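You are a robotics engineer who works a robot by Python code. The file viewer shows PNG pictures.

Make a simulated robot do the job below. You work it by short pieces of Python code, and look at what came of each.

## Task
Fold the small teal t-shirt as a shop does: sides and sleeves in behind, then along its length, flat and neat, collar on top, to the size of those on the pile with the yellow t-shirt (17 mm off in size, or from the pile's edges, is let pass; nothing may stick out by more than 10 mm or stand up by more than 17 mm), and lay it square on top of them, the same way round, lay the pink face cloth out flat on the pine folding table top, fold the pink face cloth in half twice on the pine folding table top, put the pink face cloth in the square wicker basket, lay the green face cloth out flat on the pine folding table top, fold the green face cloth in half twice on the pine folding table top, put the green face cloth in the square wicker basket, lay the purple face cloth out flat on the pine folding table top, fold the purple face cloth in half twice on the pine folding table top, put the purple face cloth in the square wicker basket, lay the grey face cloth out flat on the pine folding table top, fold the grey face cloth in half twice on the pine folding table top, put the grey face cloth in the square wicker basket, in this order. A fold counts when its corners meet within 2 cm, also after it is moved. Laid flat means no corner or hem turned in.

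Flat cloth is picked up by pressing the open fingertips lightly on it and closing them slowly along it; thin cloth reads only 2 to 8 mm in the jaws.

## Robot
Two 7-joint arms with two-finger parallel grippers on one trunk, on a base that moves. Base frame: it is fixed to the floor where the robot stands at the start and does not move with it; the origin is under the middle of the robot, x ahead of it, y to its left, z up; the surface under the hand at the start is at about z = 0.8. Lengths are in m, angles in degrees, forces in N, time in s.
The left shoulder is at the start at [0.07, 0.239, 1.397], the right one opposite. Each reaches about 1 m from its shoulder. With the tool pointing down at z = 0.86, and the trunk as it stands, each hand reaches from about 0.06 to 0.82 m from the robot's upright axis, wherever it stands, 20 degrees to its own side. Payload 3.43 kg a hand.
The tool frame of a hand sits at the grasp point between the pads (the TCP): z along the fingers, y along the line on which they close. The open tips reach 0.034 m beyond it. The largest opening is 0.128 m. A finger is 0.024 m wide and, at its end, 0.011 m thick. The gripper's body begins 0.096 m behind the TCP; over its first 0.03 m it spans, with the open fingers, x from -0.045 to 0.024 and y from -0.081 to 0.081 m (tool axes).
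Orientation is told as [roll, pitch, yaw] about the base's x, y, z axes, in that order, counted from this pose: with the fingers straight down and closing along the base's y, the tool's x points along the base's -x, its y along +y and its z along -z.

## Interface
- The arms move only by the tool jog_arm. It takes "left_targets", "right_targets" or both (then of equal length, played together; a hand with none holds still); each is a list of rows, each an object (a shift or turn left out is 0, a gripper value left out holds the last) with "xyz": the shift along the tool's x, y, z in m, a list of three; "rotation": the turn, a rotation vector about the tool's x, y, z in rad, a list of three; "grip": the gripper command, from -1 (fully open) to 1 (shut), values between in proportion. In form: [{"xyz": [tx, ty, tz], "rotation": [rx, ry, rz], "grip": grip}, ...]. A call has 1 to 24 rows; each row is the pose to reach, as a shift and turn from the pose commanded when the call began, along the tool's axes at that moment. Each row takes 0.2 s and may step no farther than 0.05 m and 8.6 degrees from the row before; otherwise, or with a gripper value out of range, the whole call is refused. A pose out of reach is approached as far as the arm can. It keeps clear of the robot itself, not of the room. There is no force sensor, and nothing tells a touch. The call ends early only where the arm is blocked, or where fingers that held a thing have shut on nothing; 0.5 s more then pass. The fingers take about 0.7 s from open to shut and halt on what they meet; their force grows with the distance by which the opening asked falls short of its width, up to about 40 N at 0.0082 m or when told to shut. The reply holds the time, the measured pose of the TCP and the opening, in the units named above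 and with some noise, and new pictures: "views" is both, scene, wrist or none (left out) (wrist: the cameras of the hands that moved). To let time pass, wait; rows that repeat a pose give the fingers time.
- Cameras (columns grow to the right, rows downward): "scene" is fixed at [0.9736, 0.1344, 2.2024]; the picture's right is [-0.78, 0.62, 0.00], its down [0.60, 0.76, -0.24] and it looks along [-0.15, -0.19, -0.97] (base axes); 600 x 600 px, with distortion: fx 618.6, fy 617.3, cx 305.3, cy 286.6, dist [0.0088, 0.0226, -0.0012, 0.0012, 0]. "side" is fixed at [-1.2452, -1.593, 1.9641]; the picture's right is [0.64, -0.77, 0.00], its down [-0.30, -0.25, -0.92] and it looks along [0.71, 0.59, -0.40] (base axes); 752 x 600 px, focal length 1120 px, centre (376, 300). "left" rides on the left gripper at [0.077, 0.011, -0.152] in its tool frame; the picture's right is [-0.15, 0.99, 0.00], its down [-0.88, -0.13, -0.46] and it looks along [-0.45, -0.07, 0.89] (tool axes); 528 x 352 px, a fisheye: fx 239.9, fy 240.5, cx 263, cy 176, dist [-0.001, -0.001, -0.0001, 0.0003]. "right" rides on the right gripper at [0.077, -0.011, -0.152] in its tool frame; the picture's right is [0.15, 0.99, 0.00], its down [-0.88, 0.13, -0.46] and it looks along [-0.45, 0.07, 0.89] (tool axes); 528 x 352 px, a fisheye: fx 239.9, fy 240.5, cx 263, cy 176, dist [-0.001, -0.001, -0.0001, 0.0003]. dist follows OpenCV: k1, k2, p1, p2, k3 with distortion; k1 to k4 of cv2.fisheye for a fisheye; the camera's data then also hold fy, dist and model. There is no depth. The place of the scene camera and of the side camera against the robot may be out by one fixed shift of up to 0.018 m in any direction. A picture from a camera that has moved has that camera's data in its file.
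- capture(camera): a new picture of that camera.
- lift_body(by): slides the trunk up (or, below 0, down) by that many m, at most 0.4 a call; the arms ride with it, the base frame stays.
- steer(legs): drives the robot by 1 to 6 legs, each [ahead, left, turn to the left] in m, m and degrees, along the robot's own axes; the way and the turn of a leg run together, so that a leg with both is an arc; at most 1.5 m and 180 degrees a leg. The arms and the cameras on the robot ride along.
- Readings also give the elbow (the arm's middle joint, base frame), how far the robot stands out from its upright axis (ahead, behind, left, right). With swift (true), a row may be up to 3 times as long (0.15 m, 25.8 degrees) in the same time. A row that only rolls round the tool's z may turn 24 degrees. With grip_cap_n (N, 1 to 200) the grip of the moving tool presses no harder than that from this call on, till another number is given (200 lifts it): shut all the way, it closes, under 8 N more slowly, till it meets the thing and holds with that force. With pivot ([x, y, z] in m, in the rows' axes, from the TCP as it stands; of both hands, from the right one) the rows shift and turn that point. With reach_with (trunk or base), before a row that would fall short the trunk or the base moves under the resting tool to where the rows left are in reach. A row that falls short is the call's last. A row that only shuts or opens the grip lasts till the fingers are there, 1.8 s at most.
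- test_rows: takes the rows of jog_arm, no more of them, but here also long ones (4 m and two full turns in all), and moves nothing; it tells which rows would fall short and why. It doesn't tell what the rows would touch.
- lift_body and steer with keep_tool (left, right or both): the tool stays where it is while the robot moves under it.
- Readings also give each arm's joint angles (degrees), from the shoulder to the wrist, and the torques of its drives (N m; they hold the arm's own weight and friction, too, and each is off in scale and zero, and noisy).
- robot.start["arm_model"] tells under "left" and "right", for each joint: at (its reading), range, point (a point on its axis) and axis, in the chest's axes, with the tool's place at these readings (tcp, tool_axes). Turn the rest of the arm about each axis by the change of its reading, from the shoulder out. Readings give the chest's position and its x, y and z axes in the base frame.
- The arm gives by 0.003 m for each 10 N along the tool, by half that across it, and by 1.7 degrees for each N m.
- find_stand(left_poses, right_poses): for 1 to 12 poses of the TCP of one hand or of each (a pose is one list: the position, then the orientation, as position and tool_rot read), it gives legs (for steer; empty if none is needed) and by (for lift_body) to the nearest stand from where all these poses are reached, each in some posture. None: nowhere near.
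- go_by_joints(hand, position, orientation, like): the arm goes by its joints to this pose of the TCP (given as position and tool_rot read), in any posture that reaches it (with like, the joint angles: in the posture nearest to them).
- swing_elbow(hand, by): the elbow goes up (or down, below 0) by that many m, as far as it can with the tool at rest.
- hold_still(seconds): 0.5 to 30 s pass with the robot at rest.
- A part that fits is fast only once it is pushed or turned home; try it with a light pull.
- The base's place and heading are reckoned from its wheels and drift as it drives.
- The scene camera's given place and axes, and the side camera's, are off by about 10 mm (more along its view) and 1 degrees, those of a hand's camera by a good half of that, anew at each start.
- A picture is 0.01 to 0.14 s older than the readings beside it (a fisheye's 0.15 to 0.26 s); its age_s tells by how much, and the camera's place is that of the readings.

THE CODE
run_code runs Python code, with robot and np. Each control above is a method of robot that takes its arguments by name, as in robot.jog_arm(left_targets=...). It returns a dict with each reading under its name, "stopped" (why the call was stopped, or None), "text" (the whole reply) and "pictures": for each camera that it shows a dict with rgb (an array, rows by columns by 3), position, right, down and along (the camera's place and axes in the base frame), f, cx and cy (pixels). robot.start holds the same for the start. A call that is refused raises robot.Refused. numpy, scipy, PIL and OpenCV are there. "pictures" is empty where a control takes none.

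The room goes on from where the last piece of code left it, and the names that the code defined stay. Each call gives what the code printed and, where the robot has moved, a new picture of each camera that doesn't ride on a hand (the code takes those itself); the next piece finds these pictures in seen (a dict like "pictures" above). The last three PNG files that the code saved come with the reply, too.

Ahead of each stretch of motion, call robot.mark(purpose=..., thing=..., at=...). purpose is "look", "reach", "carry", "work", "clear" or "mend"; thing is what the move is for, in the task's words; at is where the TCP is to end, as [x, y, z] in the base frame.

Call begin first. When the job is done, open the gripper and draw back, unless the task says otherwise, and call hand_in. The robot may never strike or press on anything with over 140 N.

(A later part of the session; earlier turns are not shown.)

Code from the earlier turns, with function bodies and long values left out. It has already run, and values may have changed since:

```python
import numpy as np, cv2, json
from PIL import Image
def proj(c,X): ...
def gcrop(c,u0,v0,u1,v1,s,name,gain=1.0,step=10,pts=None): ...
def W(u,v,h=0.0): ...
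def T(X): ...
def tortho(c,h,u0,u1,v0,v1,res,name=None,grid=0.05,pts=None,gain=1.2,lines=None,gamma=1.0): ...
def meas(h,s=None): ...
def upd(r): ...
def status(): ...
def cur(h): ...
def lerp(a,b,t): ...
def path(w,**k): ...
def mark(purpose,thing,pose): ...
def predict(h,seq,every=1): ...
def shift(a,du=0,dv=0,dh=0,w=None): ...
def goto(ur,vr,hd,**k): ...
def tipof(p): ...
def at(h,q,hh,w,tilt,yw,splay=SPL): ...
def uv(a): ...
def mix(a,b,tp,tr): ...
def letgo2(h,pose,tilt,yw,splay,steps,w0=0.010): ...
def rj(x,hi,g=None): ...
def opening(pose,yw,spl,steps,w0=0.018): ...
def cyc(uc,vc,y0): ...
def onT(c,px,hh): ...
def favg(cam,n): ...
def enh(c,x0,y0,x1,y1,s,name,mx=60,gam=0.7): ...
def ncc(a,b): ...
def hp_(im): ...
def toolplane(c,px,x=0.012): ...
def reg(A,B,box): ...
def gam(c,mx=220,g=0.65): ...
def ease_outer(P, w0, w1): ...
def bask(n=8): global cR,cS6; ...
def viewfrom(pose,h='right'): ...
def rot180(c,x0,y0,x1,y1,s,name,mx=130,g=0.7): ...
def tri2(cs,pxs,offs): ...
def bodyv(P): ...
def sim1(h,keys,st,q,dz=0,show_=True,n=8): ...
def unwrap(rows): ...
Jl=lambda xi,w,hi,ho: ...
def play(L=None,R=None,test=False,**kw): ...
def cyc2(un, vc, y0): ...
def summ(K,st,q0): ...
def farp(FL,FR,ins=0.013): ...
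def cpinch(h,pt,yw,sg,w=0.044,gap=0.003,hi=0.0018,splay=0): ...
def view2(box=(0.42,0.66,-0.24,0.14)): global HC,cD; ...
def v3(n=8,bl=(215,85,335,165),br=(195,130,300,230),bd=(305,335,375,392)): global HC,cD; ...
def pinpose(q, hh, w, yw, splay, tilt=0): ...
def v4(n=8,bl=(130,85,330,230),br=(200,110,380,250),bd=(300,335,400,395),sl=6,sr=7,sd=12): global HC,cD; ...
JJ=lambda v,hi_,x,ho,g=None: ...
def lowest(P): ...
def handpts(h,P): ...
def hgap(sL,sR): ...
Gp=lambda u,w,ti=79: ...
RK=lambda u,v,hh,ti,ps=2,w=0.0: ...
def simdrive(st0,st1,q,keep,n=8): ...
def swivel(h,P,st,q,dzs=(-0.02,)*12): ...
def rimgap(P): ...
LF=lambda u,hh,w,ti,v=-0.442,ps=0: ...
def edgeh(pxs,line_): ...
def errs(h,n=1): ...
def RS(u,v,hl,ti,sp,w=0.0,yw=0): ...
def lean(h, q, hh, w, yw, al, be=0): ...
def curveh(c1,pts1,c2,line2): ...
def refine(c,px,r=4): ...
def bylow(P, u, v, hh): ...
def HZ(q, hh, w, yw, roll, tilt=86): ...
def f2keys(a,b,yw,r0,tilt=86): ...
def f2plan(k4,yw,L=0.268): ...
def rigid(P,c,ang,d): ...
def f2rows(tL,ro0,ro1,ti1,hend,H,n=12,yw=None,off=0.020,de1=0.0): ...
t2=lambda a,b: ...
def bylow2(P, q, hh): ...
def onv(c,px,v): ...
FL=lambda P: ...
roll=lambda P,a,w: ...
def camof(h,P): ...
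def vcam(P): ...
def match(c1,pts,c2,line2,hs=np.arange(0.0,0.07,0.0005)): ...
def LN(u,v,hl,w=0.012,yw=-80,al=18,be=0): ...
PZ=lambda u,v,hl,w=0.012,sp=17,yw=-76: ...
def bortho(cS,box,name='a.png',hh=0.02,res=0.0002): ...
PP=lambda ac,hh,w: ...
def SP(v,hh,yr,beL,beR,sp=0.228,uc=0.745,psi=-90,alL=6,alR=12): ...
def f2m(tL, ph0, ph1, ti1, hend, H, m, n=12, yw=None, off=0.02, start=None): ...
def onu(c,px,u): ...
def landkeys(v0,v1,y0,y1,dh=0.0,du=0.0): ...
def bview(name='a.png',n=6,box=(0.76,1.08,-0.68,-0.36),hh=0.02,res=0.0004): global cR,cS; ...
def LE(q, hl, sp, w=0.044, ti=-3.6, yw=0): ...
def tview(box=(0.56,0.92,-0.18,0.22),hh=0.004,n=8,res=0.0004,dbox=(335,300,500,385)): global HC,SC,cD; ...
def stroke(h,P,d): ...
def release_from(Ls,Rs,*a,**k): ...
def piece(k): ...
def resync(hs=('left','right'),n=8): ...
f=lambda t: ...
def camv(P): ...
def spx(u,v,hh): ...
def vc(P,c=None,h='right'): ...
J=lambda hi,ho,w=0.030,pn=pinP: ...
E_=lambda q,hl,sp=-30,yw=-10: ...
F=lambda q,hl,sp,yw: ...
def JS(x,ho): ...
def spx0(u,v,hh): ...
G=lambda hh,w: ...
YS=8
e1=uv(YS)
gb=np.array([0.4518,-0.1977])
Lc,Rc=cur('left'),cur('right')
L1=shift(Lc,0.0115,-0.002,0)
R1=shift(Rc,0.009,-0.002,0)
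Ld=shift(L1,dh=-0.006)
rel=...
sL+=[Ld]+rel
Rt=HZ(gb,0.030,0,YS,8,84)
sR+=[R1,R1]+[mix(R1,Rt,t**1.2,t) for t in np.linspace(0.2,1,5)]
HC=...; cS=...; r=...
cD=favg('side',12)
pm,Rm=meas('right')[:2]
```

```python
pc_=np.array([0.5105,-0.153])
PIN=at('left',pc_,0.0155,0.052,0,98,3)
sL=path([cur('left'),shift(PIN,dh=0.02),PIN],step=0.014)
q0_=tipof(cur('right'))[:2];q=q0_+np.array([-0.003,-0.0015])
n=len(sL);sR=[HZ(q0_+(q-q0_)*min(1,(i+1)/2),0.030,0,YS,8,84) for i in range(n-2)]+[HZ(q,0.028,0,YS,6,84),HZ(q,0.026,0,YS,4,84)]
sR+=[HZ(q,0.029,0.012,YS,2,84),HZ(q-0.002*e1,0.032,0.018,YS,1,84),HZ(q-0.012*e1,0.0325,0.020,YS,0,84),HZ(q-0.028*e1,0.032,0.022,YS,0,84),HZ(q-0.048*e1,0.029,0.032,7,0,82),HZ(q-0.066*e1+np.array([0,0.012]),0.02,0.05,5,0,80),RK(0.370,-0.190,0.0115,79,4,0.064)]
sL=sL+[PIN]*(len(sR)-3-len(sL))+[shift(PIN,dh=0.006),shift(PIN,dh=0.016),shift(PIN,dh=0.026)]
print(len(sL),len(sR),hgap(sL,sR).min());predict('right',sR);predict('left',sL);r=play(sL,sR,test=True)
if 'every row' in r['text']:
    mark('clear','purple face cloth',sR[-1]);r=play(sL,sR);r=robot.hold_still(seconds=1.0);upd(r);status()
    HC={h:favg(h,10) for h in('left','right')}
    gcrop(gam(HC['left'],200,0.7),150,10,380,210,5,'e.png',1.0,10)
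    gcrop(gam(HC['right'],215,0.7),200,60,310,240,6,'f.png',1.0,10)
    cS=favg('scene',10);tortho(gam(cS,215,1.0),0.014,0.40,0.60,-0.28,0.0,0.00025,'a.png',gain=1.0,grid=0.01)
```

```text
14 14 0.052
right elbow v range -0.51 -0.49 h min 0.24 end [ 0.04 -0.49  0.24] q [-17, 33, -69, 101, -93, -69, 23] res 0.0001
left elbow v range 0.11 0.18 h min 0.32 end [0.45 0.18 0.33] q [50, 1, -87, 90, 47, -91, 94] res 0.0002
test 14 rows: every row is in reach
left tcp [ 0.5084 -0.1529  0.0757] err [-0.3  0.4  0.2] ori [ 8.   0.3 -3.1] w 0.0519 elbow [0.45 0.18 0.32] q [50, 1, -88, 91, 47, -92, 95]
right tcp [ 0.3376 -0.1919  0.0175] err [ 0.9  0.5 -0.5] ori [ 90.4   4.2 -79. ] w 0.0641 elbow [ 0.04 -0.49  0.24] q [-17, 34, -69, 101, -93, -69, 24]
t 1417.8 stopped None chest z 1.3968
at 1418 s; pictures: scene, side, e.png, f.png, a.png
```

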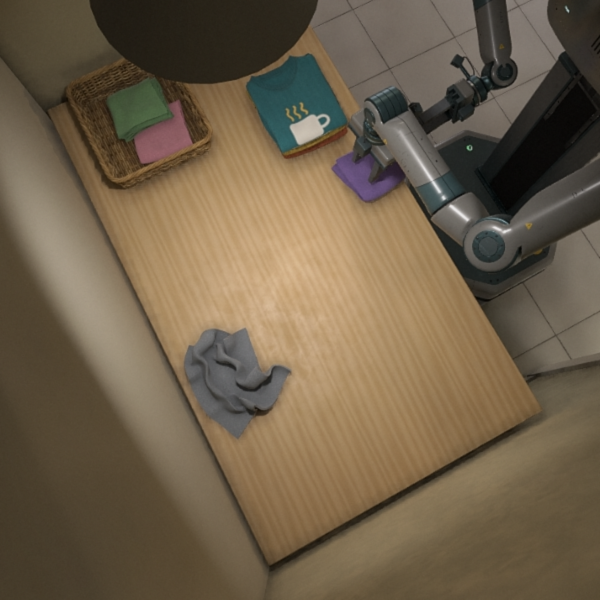

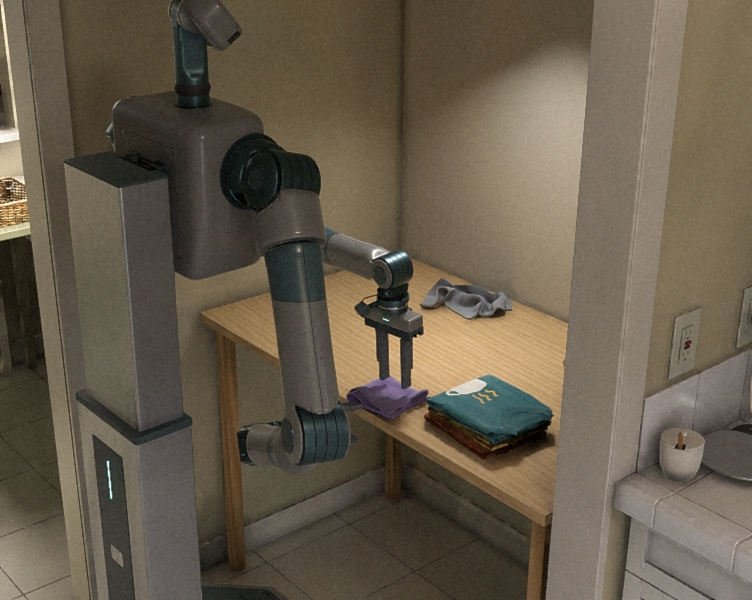

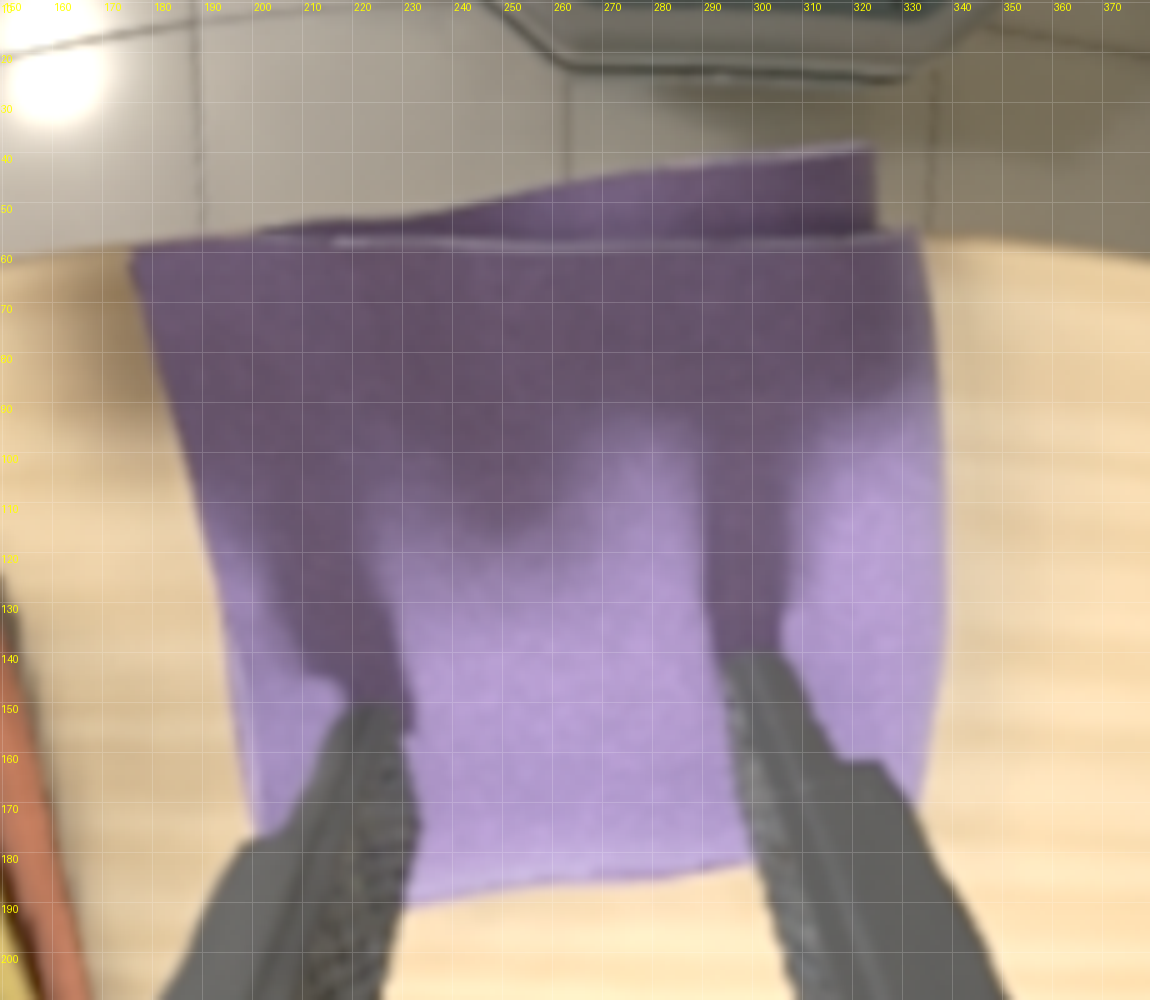

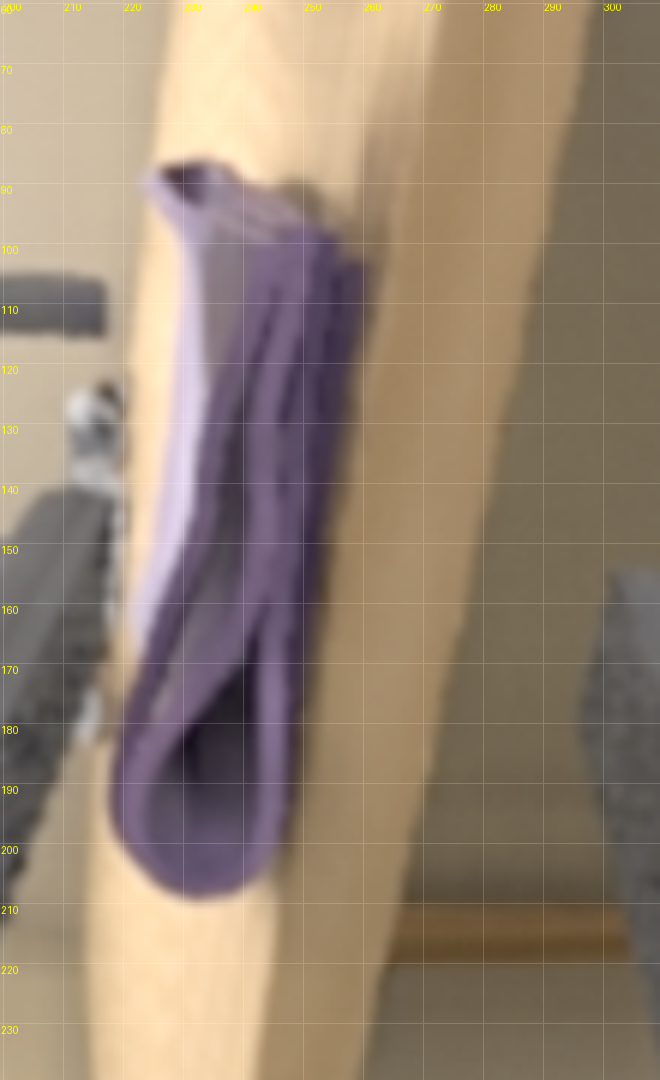

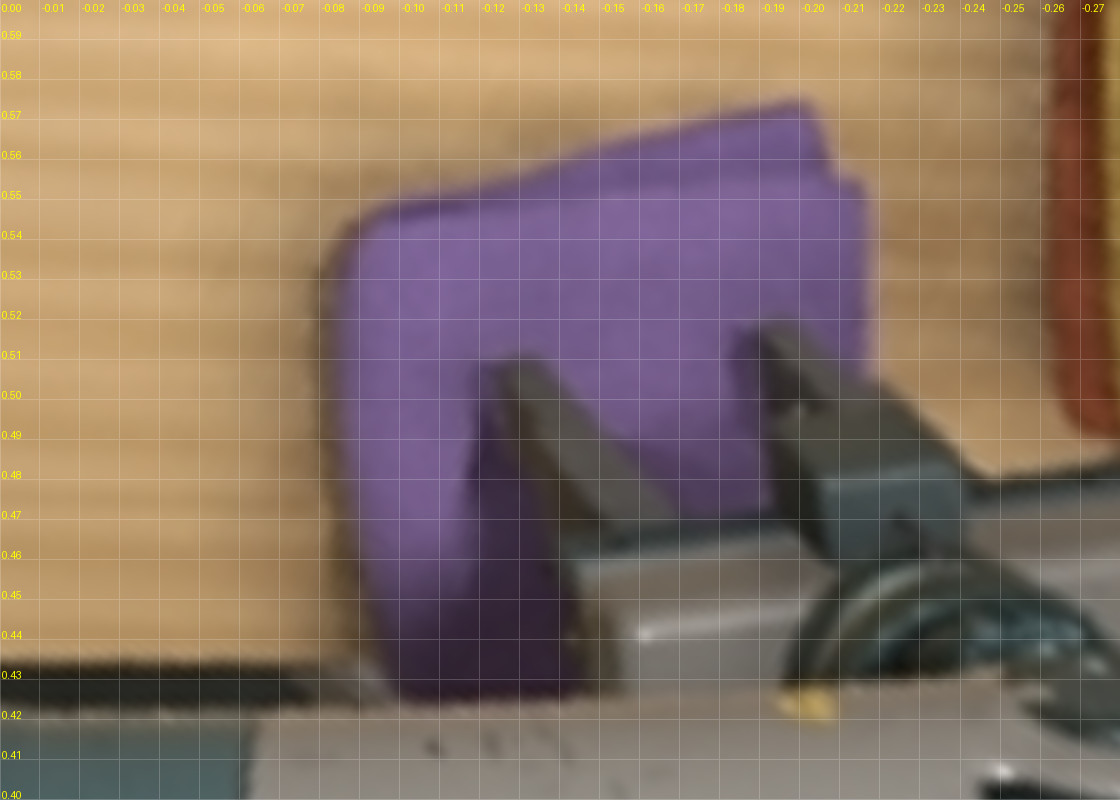

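```python
print('k4',t2((176,59),(244,100)),'k3',t2((176,59),(249,98)))
print('k2',[onT(HC['right'],(254,99),h_).round(4) for h_ in(0.007,0.009)],'k1',[onT(HC['right'],(259,103.5),h_).round(4) for h_ in(0.002,0.004)])
for nm,px,hh in (('tube near inner',(324,38),0.02),('tube near outer',(333,56),0.02),('outer hem',(260,59),0.025),('outer hem',(220,57.5),0.02),('inner hem',(260,47),0.012),('inner hem',(220,53.5),0.012),('table',(170,59),0.0013),('table',(345,57),0.0013)): print(nm,onT(HC['left'],px,hh).round(4))
print('tube',t2((324,38),(233,205)))
gcrop(gam(HC['right'],170,0.7),220,80,270,130,18,'f.png',1.0,5)
cD=favg('side',12);gcrop(gam(cD,215,0.9),345,365,440,425,12,'d.png',1.0,5)
```

```text
k4 (array([ 0.4285, -0.2244,  0.0189]), [0.0005, 0.0005]) k3 (array([ 0.4287, -0.2264,  0.0143]), [0.0008, 0.0008])
k2 [array([ 0.4433, -0.2233,  0.007 ]), array([ 0.4327, -0.2258,  0.009 ])] k1 [array([ 0.4392, -0.2201,  0.002 ]), array([ 0.4298, -0.2225,  0.004 ])]
tube near inner [ 0.4139 -0.1034  0.02  ]
tube near outer [ 0.4284 -0.0952  0.02  ]
outer hem [ 0.4329 -0.1543  0.025 ]
outer hem [ 0.4306 -0.1863  0.02  ]
inner hem [ 0.4232 -0.1543  0.012 ]
inner hem [ 0.4275 -0.1875  0.012 ]
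table [ 0.428  -0.2361  0.0013]
table [ 0.4287 -0.0784  0.0013]
tube (array([ 0.4157, -0.1057,  0.0188]), [0.0032, 0.0032])
at 1418 s; pictures: f.png, d.png
```

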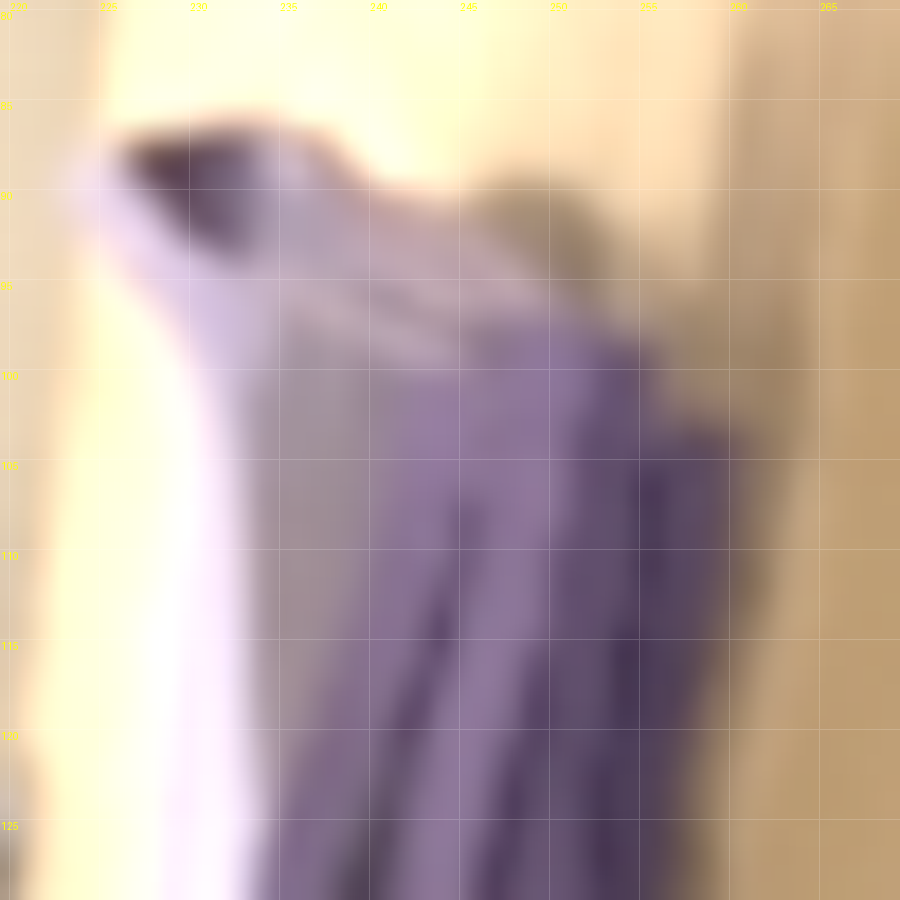

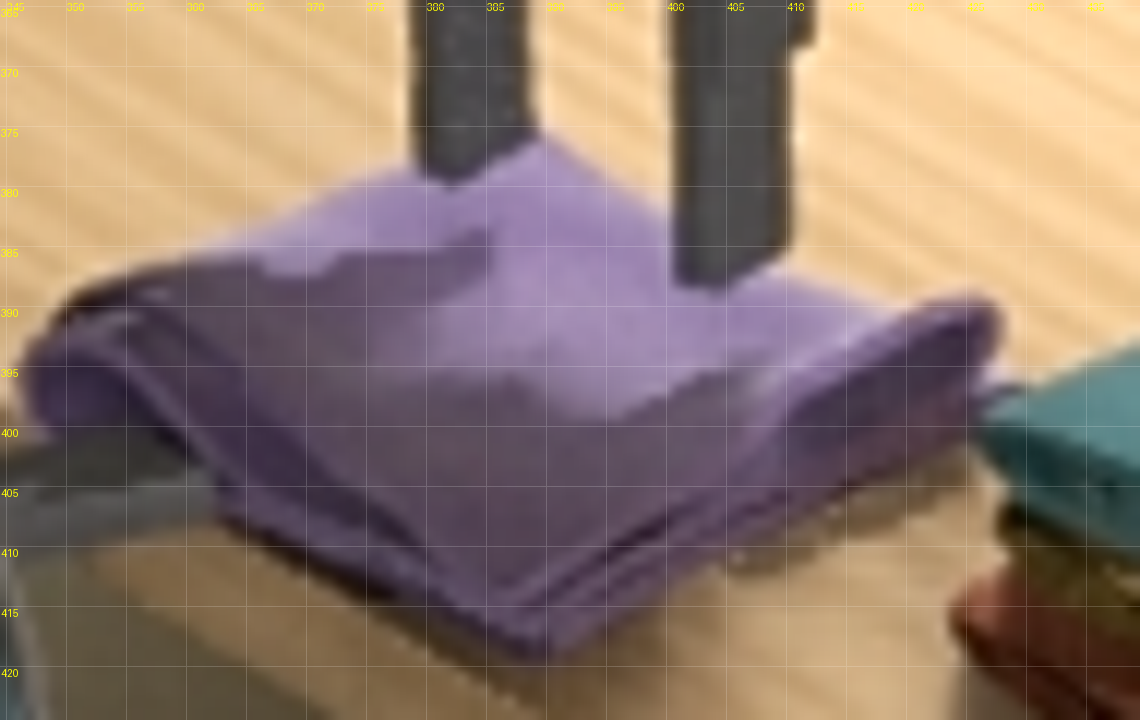

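```python
P0=PIN
sL=[shift(P0,dh=0.012),shift(P0,dh=0.003),P0]+[rigid(P0,pc_,-5*t,(-0.0295*t,0.0)) for t in (0.1,0.3,0.52,0.74,0.91,1.0)]
mark('work','purple face cloth',sL[-1]);r=play(sL,None);status()
HC={h:favg(h,10) for h in('left','right')}
gcrop(gam(HC['left'],200,0.7),150,10,380,210,5,'e.png',1.0,10)
gcrop(gam(HC['right'],215,0.7),200,80,310,270,6,'f.png',1.0,10)
cS=favg('scene',10);bortho(cS,(0.76,1.08,-0.68,-0.36),'a.png',0.04,0.0004)
```

```text
left tcp [ 0.4797 -0.1536  0.0511] err [ 0.5 -0.5  1.6] ori [ 3.3  0.1 -3.3] w 0.0519 elbow [0.44 0.18 0.31] q [48, 1, -91, 92, 45, -90, 94]
right tcp [ 0.3375 -0.1924  0.0177] err [ 0.8 -0.1 -0.3] ori [ 90.4   4.2 -79. ] w 0.0641 elbow [ 0.04 -0.49  0.24] q [-17, 34, -69, 101, -93, -69, 24]
t 1420.1 stopped None chest z 1.3967
at 1420 s; pictures: scene, side, e.png, f.png, a.png
```

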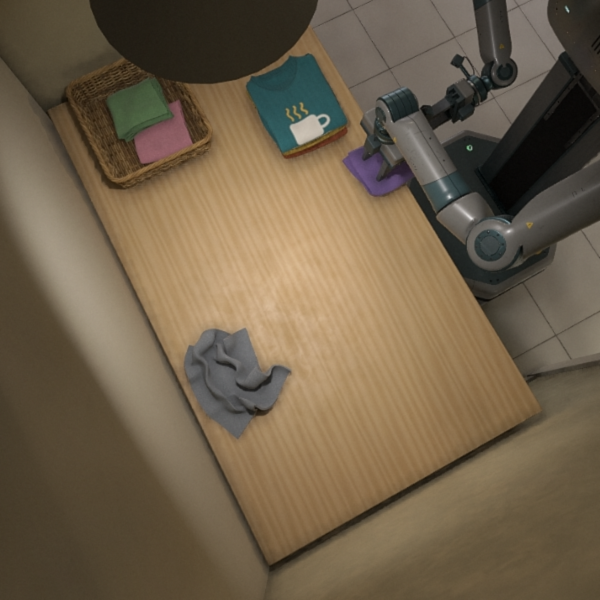

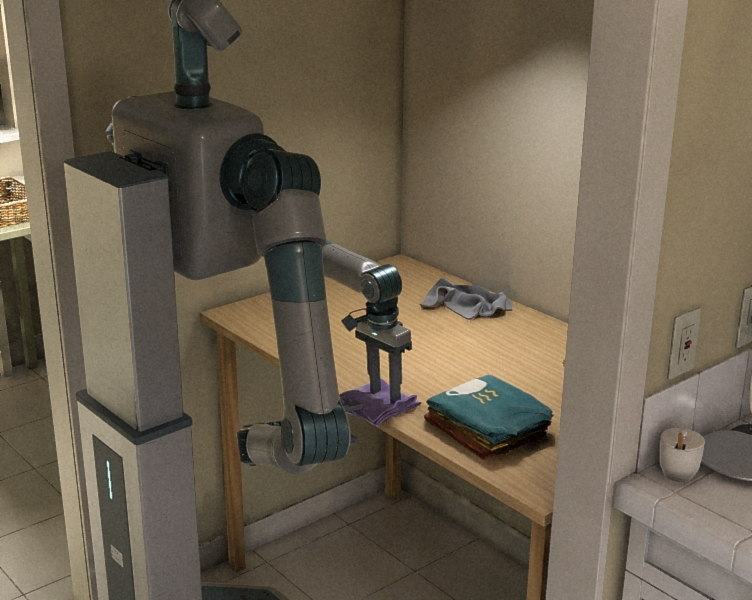

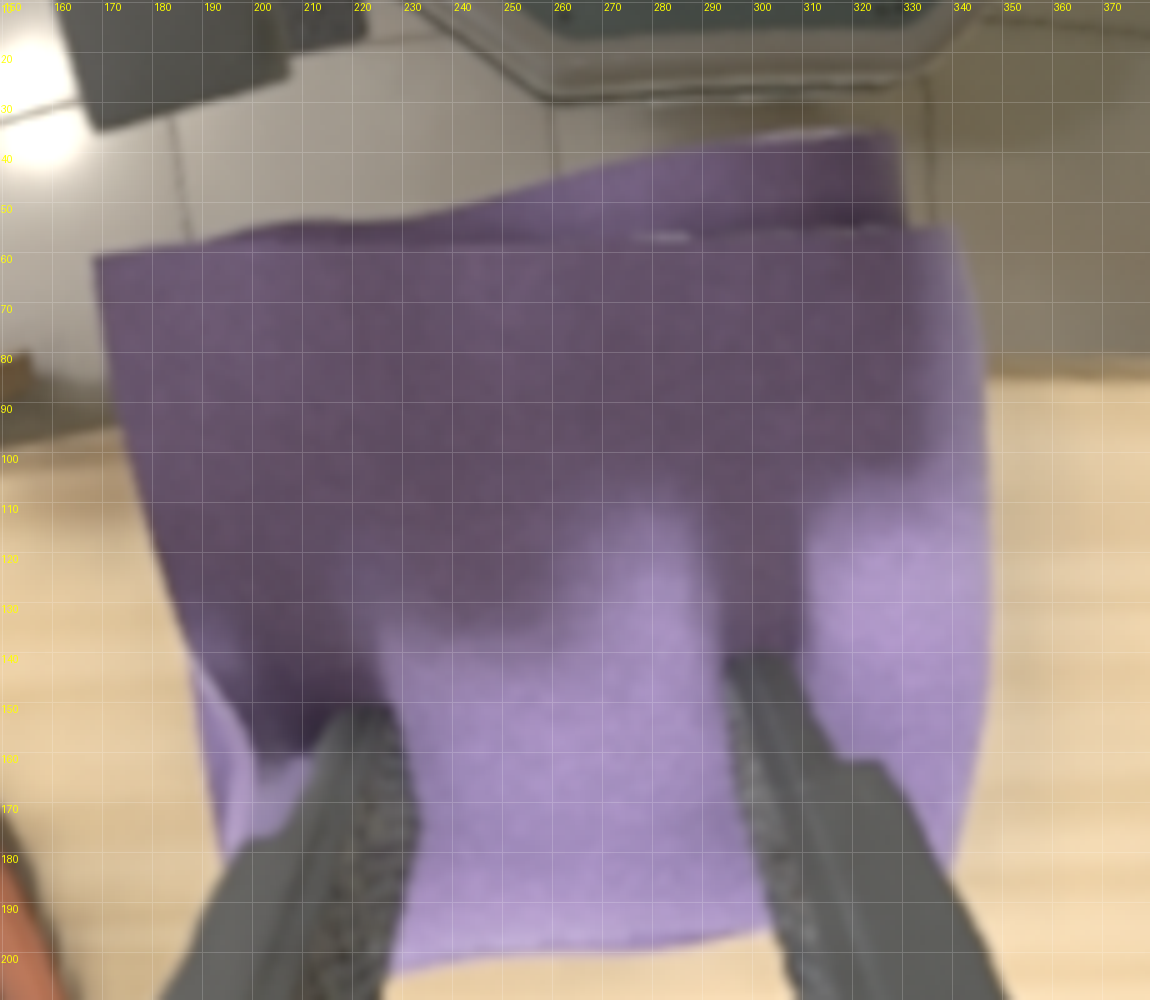

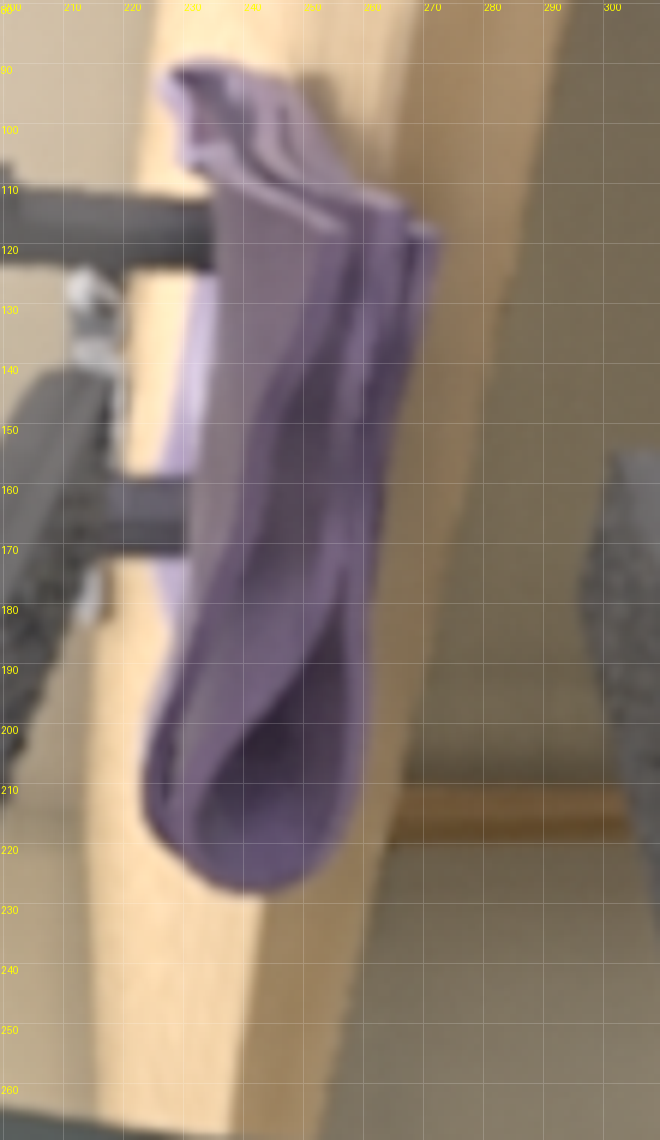

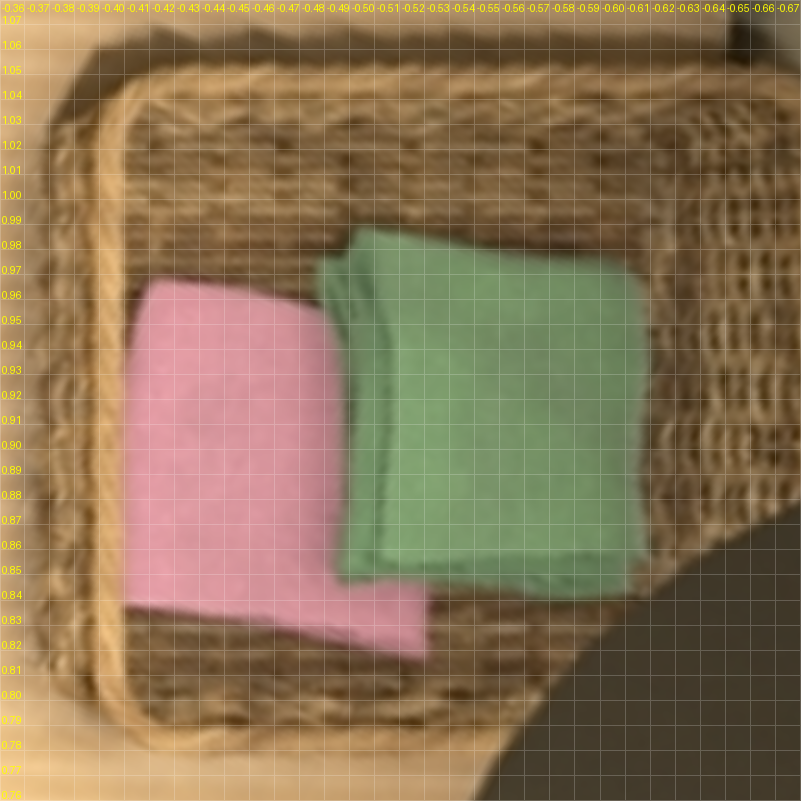

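```python
print('k4',t2((168.5,61),(255,118)),'k3',[onT(HC['right'],(262,112.5),h_).round(4) for h_ in(0.008,0.011)],'k1',[onT(HC['right'],(271,118.5),h_).round(4) for h_ in(-0.004,-0.002,0.0)])
for nm,px,hh in (('outer hem',(230,58.5),0.018),('inner hem',(230,53),0.010),('tube',(346,110),0.018),('table',(355,85),0.0013)): print(nm,onT(HC['left'],px,hh).round(4))
vj=-0.174;ps=1
sR=path([cur('right'),RK(0.383,vj-0.002,0.010,79,ps,0.064),RK(0.4232,vj,0.0085,79,ps,0.058)],step=0.02)
sR+=[RK(0.4232,vj,0.0085,79,ps,w) for w in (0.044,0.031,0.021,0.014,0.0,0.0)]
predict('right',sR);print(hgap([cur('left')],sR).min());r=play(None,sR,test=True)
```

```text
k4 (array([ 0.395 , -0.2184,  0.0126]), [0.0006, 0.0006]) k3 [array([ 0.3939, -0.2247,  0.008 ]), array([ 0.381 , -0.2285,  0.011 ])] k1 [array([ 0.4065, -0.2163, -0.004 ]), array([ 0.3993, -0.2186, -0.002 ]), array([ 0.3921, -0.2209,  0.    ])]
outer hem [ 0.4009 -0.1698  0.018 ]
inner hem [ 0.397  -0.1704  0.01  ]
tube [ 0.4455 -0.086   0.018 ]
table [ 0.4286 -0.0726  0.0013]
right elbow v range -0.48 -0.46 h min 0.22 end [ 0.06 -0.46  0.22] q [-13, 29, -66, 99, -88, -67, 19] res 0.0001
0.038
test 10 rows: every row is in reach
at 1420 s; pictures: scene, side
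```

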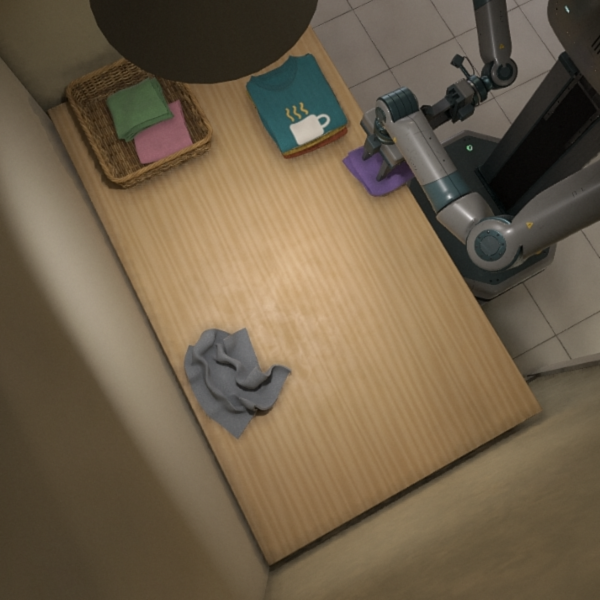

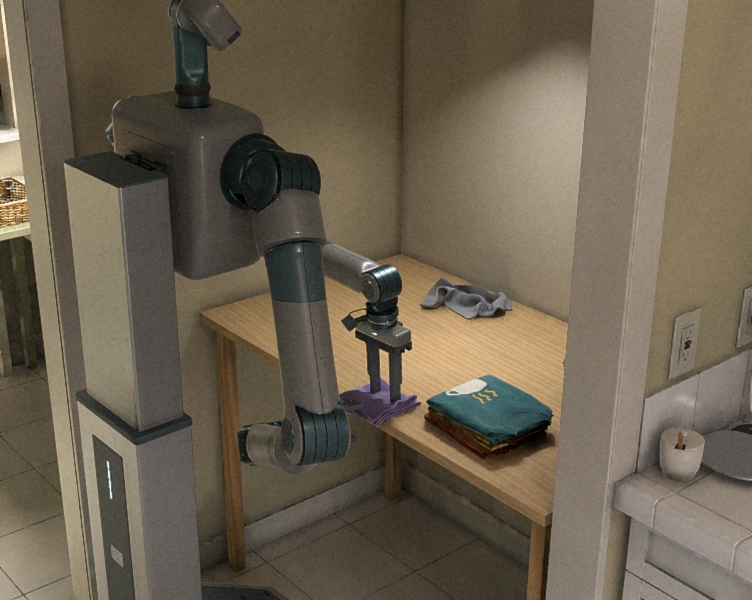

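```python
mark('reach','purple face cloth',sR[-1]);r=play(None,sR,grip_cap_n=20);status()
HC={h:favg(h,6) for h in('left','right')}
gcrop(gam(HC['left'],200,0.7),150,10,380,210,5,'e.png',1.0,10)
gcrop(gam(HC['right'],215,0.7),200,70,320,270,5,'f.png',1.0,10)
P0=cur('left')
LP=at('left',(0.60,0.19),0.10,0.044,16,20,-4)
sL=path([P0,shift(P0,dh=0.02),at('left',(0.50,-0.12),0.075,0.05,3,88,3),at('left',(0.53,0.03),0.11,0.046,10,56,0),LP],step=0.04)
K=[(0.428,vj,0.033,69),(0.46,vj,0.077,55),(0.54,vj+0.004,0.135,42),(0.66,-0.165,0.19,35)]
sR=[cur('right')]*5+path([cur('right')]+[RK(*k,ps) for k in K],step=0.028,ang=6)
print(len(sL),len(sR),hgap(sL,sR).min());EL=predict('left',sL);ER=predict('right',sR);print(ER[5::2].round(2).tolist());r=play(sL,sR,test=True)
```

```text
left tcp [ 0.4794 -0.1535  0.051 ] err [ 0.1 -0.4  1.5] ori [ 3.3  0.1 -3.2] w 0.0516 elbow [0.44 0.18 0.31] q [48, 1, -91, 92, 45, -90, 94]
right tcp [ 0.3911 -0.1742  0.0156] err [1.3 0.4 0.6] ori [ 90.   1. -79.] w 0.0113 elbow [ 0.06 -0.46  0.22] q [-13, 29, -66, 100, -88, -67, 20]
t 1424.1 stopped None chest z 1.3967
13 19 0.048
left elbow v range 0.18 0.45 h min 0.32 end [0.45 0.45 0.48] q [71, 39, -106, 113, 50, -79, 14] res 0.0
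right elbow v range -0.48 -0.41 h min 0.21 end [ 0.33 -0.41  0.25] q [26, 21, -41, 122, 10, -101, -44] res 0.0001
[[0.05, -0.47, 0.22], [0.06, -0.48, 0.23], [0.1, -0.48, 0.22], [0.16, -0.47, 0.21], [0.22, -0.45, 0.22], [0.27, -0.43, 0.22], [0.32, -0.41, 0.24]]
test 19 rows: every row is in reach
at 1424 s; pictures: scene, side, e.png, f.png
```

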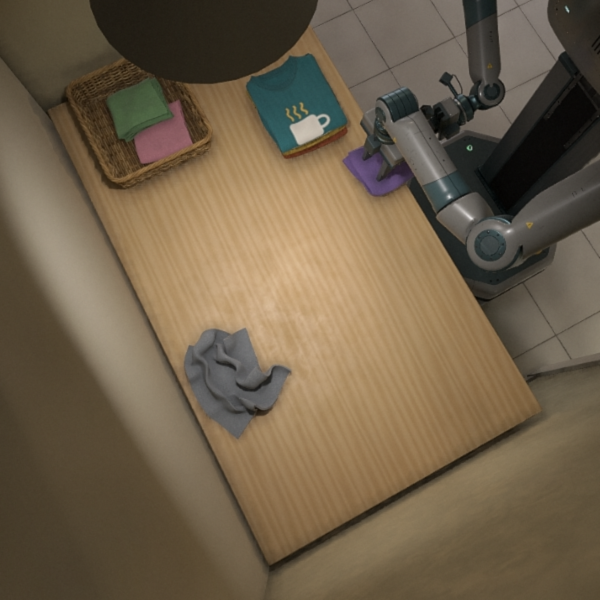

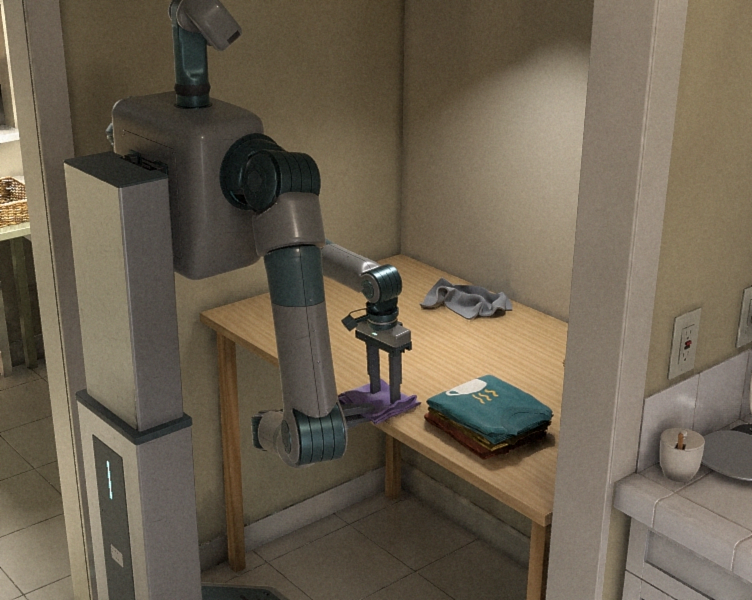

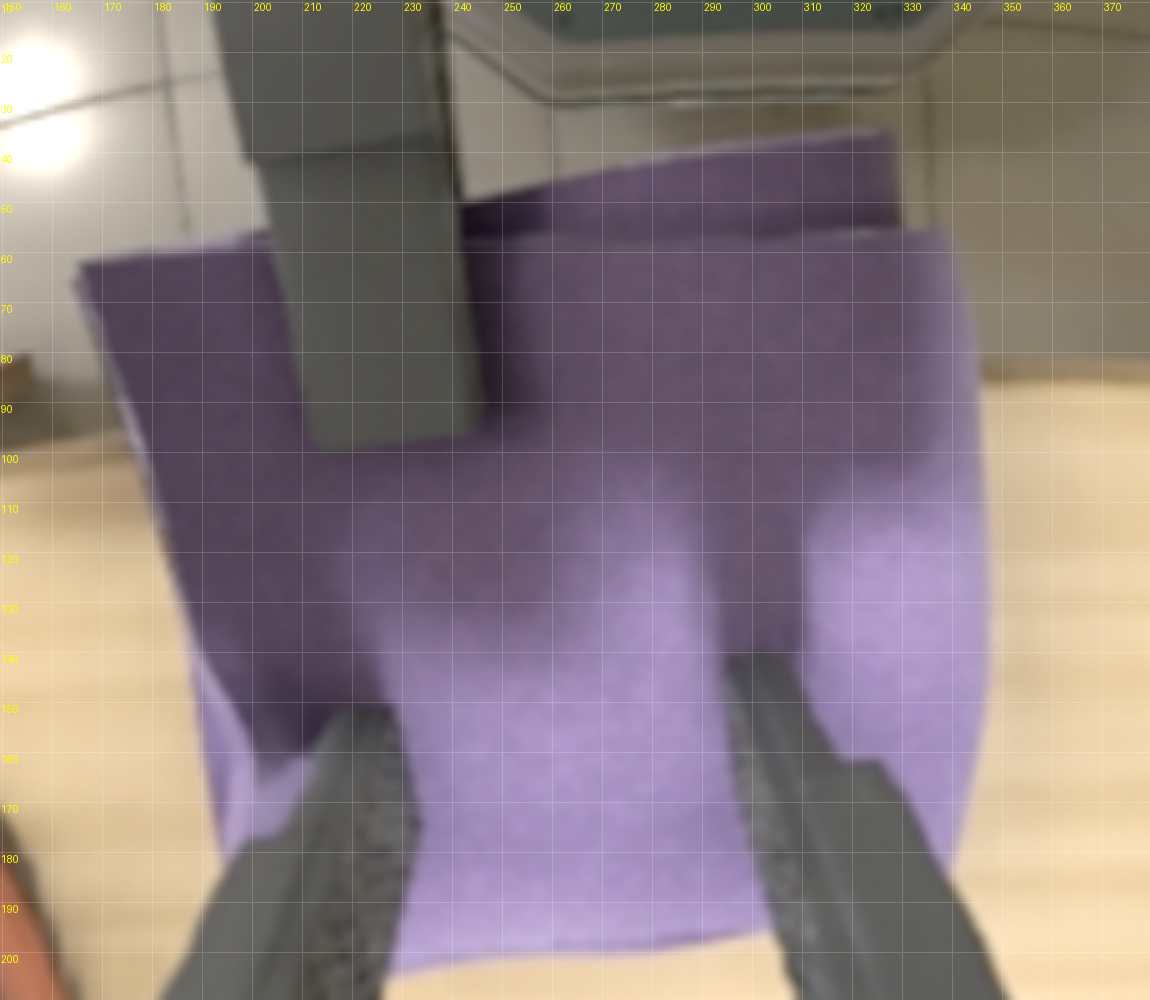

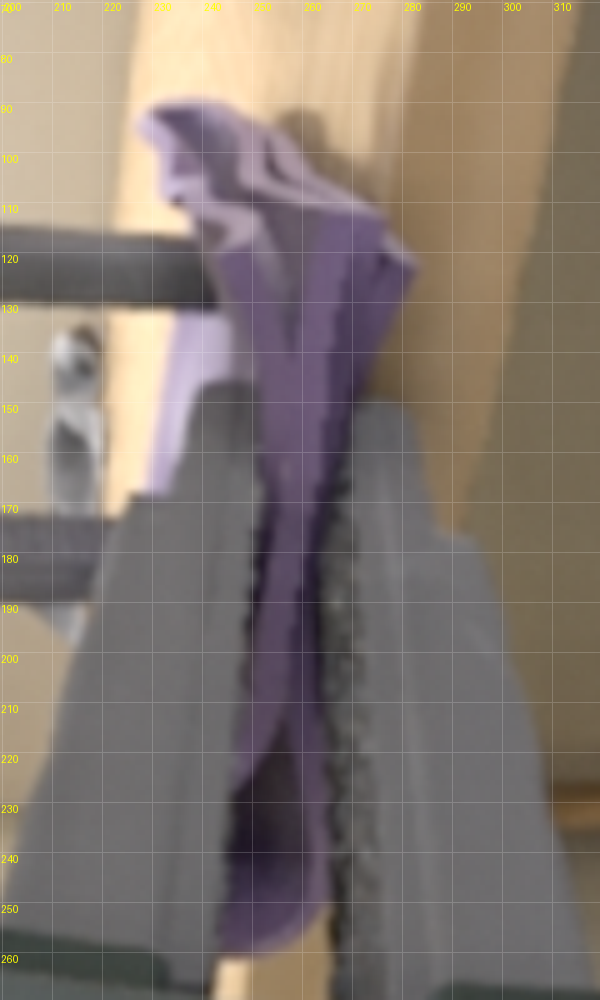

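```python
mark('carry','purple face cloth',RK(0.965,-0.517,0.20,19,10));r=play(sL,sR,grip_cap_n=25);status()
if not r['bad']:
    goto(0.21,-0.04,0.85);status()
HC={h:favg(h,6) for h in('left','right')}
Image.fromarray(np.vstack([gam(HC[h],230,0.8)['rgb'] for h in('left','right')])).resize((1056,1408),Image.BICUBIC).save('h.png')
cD=favg('side',8);gcrop(gam(cD,220,0.8),400,250,570,380,7,'d.png',1.0,10)
cS=favg('scene',8);bortho(cS,(0.70,1.08,-0.30,0.0),'a.png',0.1,0.0004)
```

```text
left tcp [0.5918 0.1847 0.1324] err [-0.3  0.1 -0.2] ori [-70.5   9.  -13.9] w 0.0458 elbow [0.45 0.45 0.47] q [71, 40, -105, 114, 49, -80, 15]
right tcp [ 0.6413 -0.1649  0.2179] err [0.8 0.4 0. ] ori [ 91.    0.8 -35.2] w 0.0107 elbow [ 0.34 -0.42  0.25] q [27, 22, -42, 123, 11, -102, -42]
t 1429.2 stopped None chest z 1.3961
base [ 0.2114 -0.0386  0.9526] None
left tcp [0.7431 0.1837 0.1327] err [0. 0. 0.] ori [-70.4   9.  -13.9] w 0.0458 elbow [0.6  0.45 0.47] q [71, 40, -105, 114, 49, -80, 14]
right tcp [ 0.7927 -0.1661  0.2186] err [0. 0. 0.] ori [ 91.    0.7 -34.9] w 0.0107 elbow [ 0.49 -0.42  0.25] q [27, 22, -42, 123, 11, -102, -42]
t 1431.9 stopped None chest z 1.3961
at 1432 s; pictures: scene, side, h.png, d.png, a.png
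```

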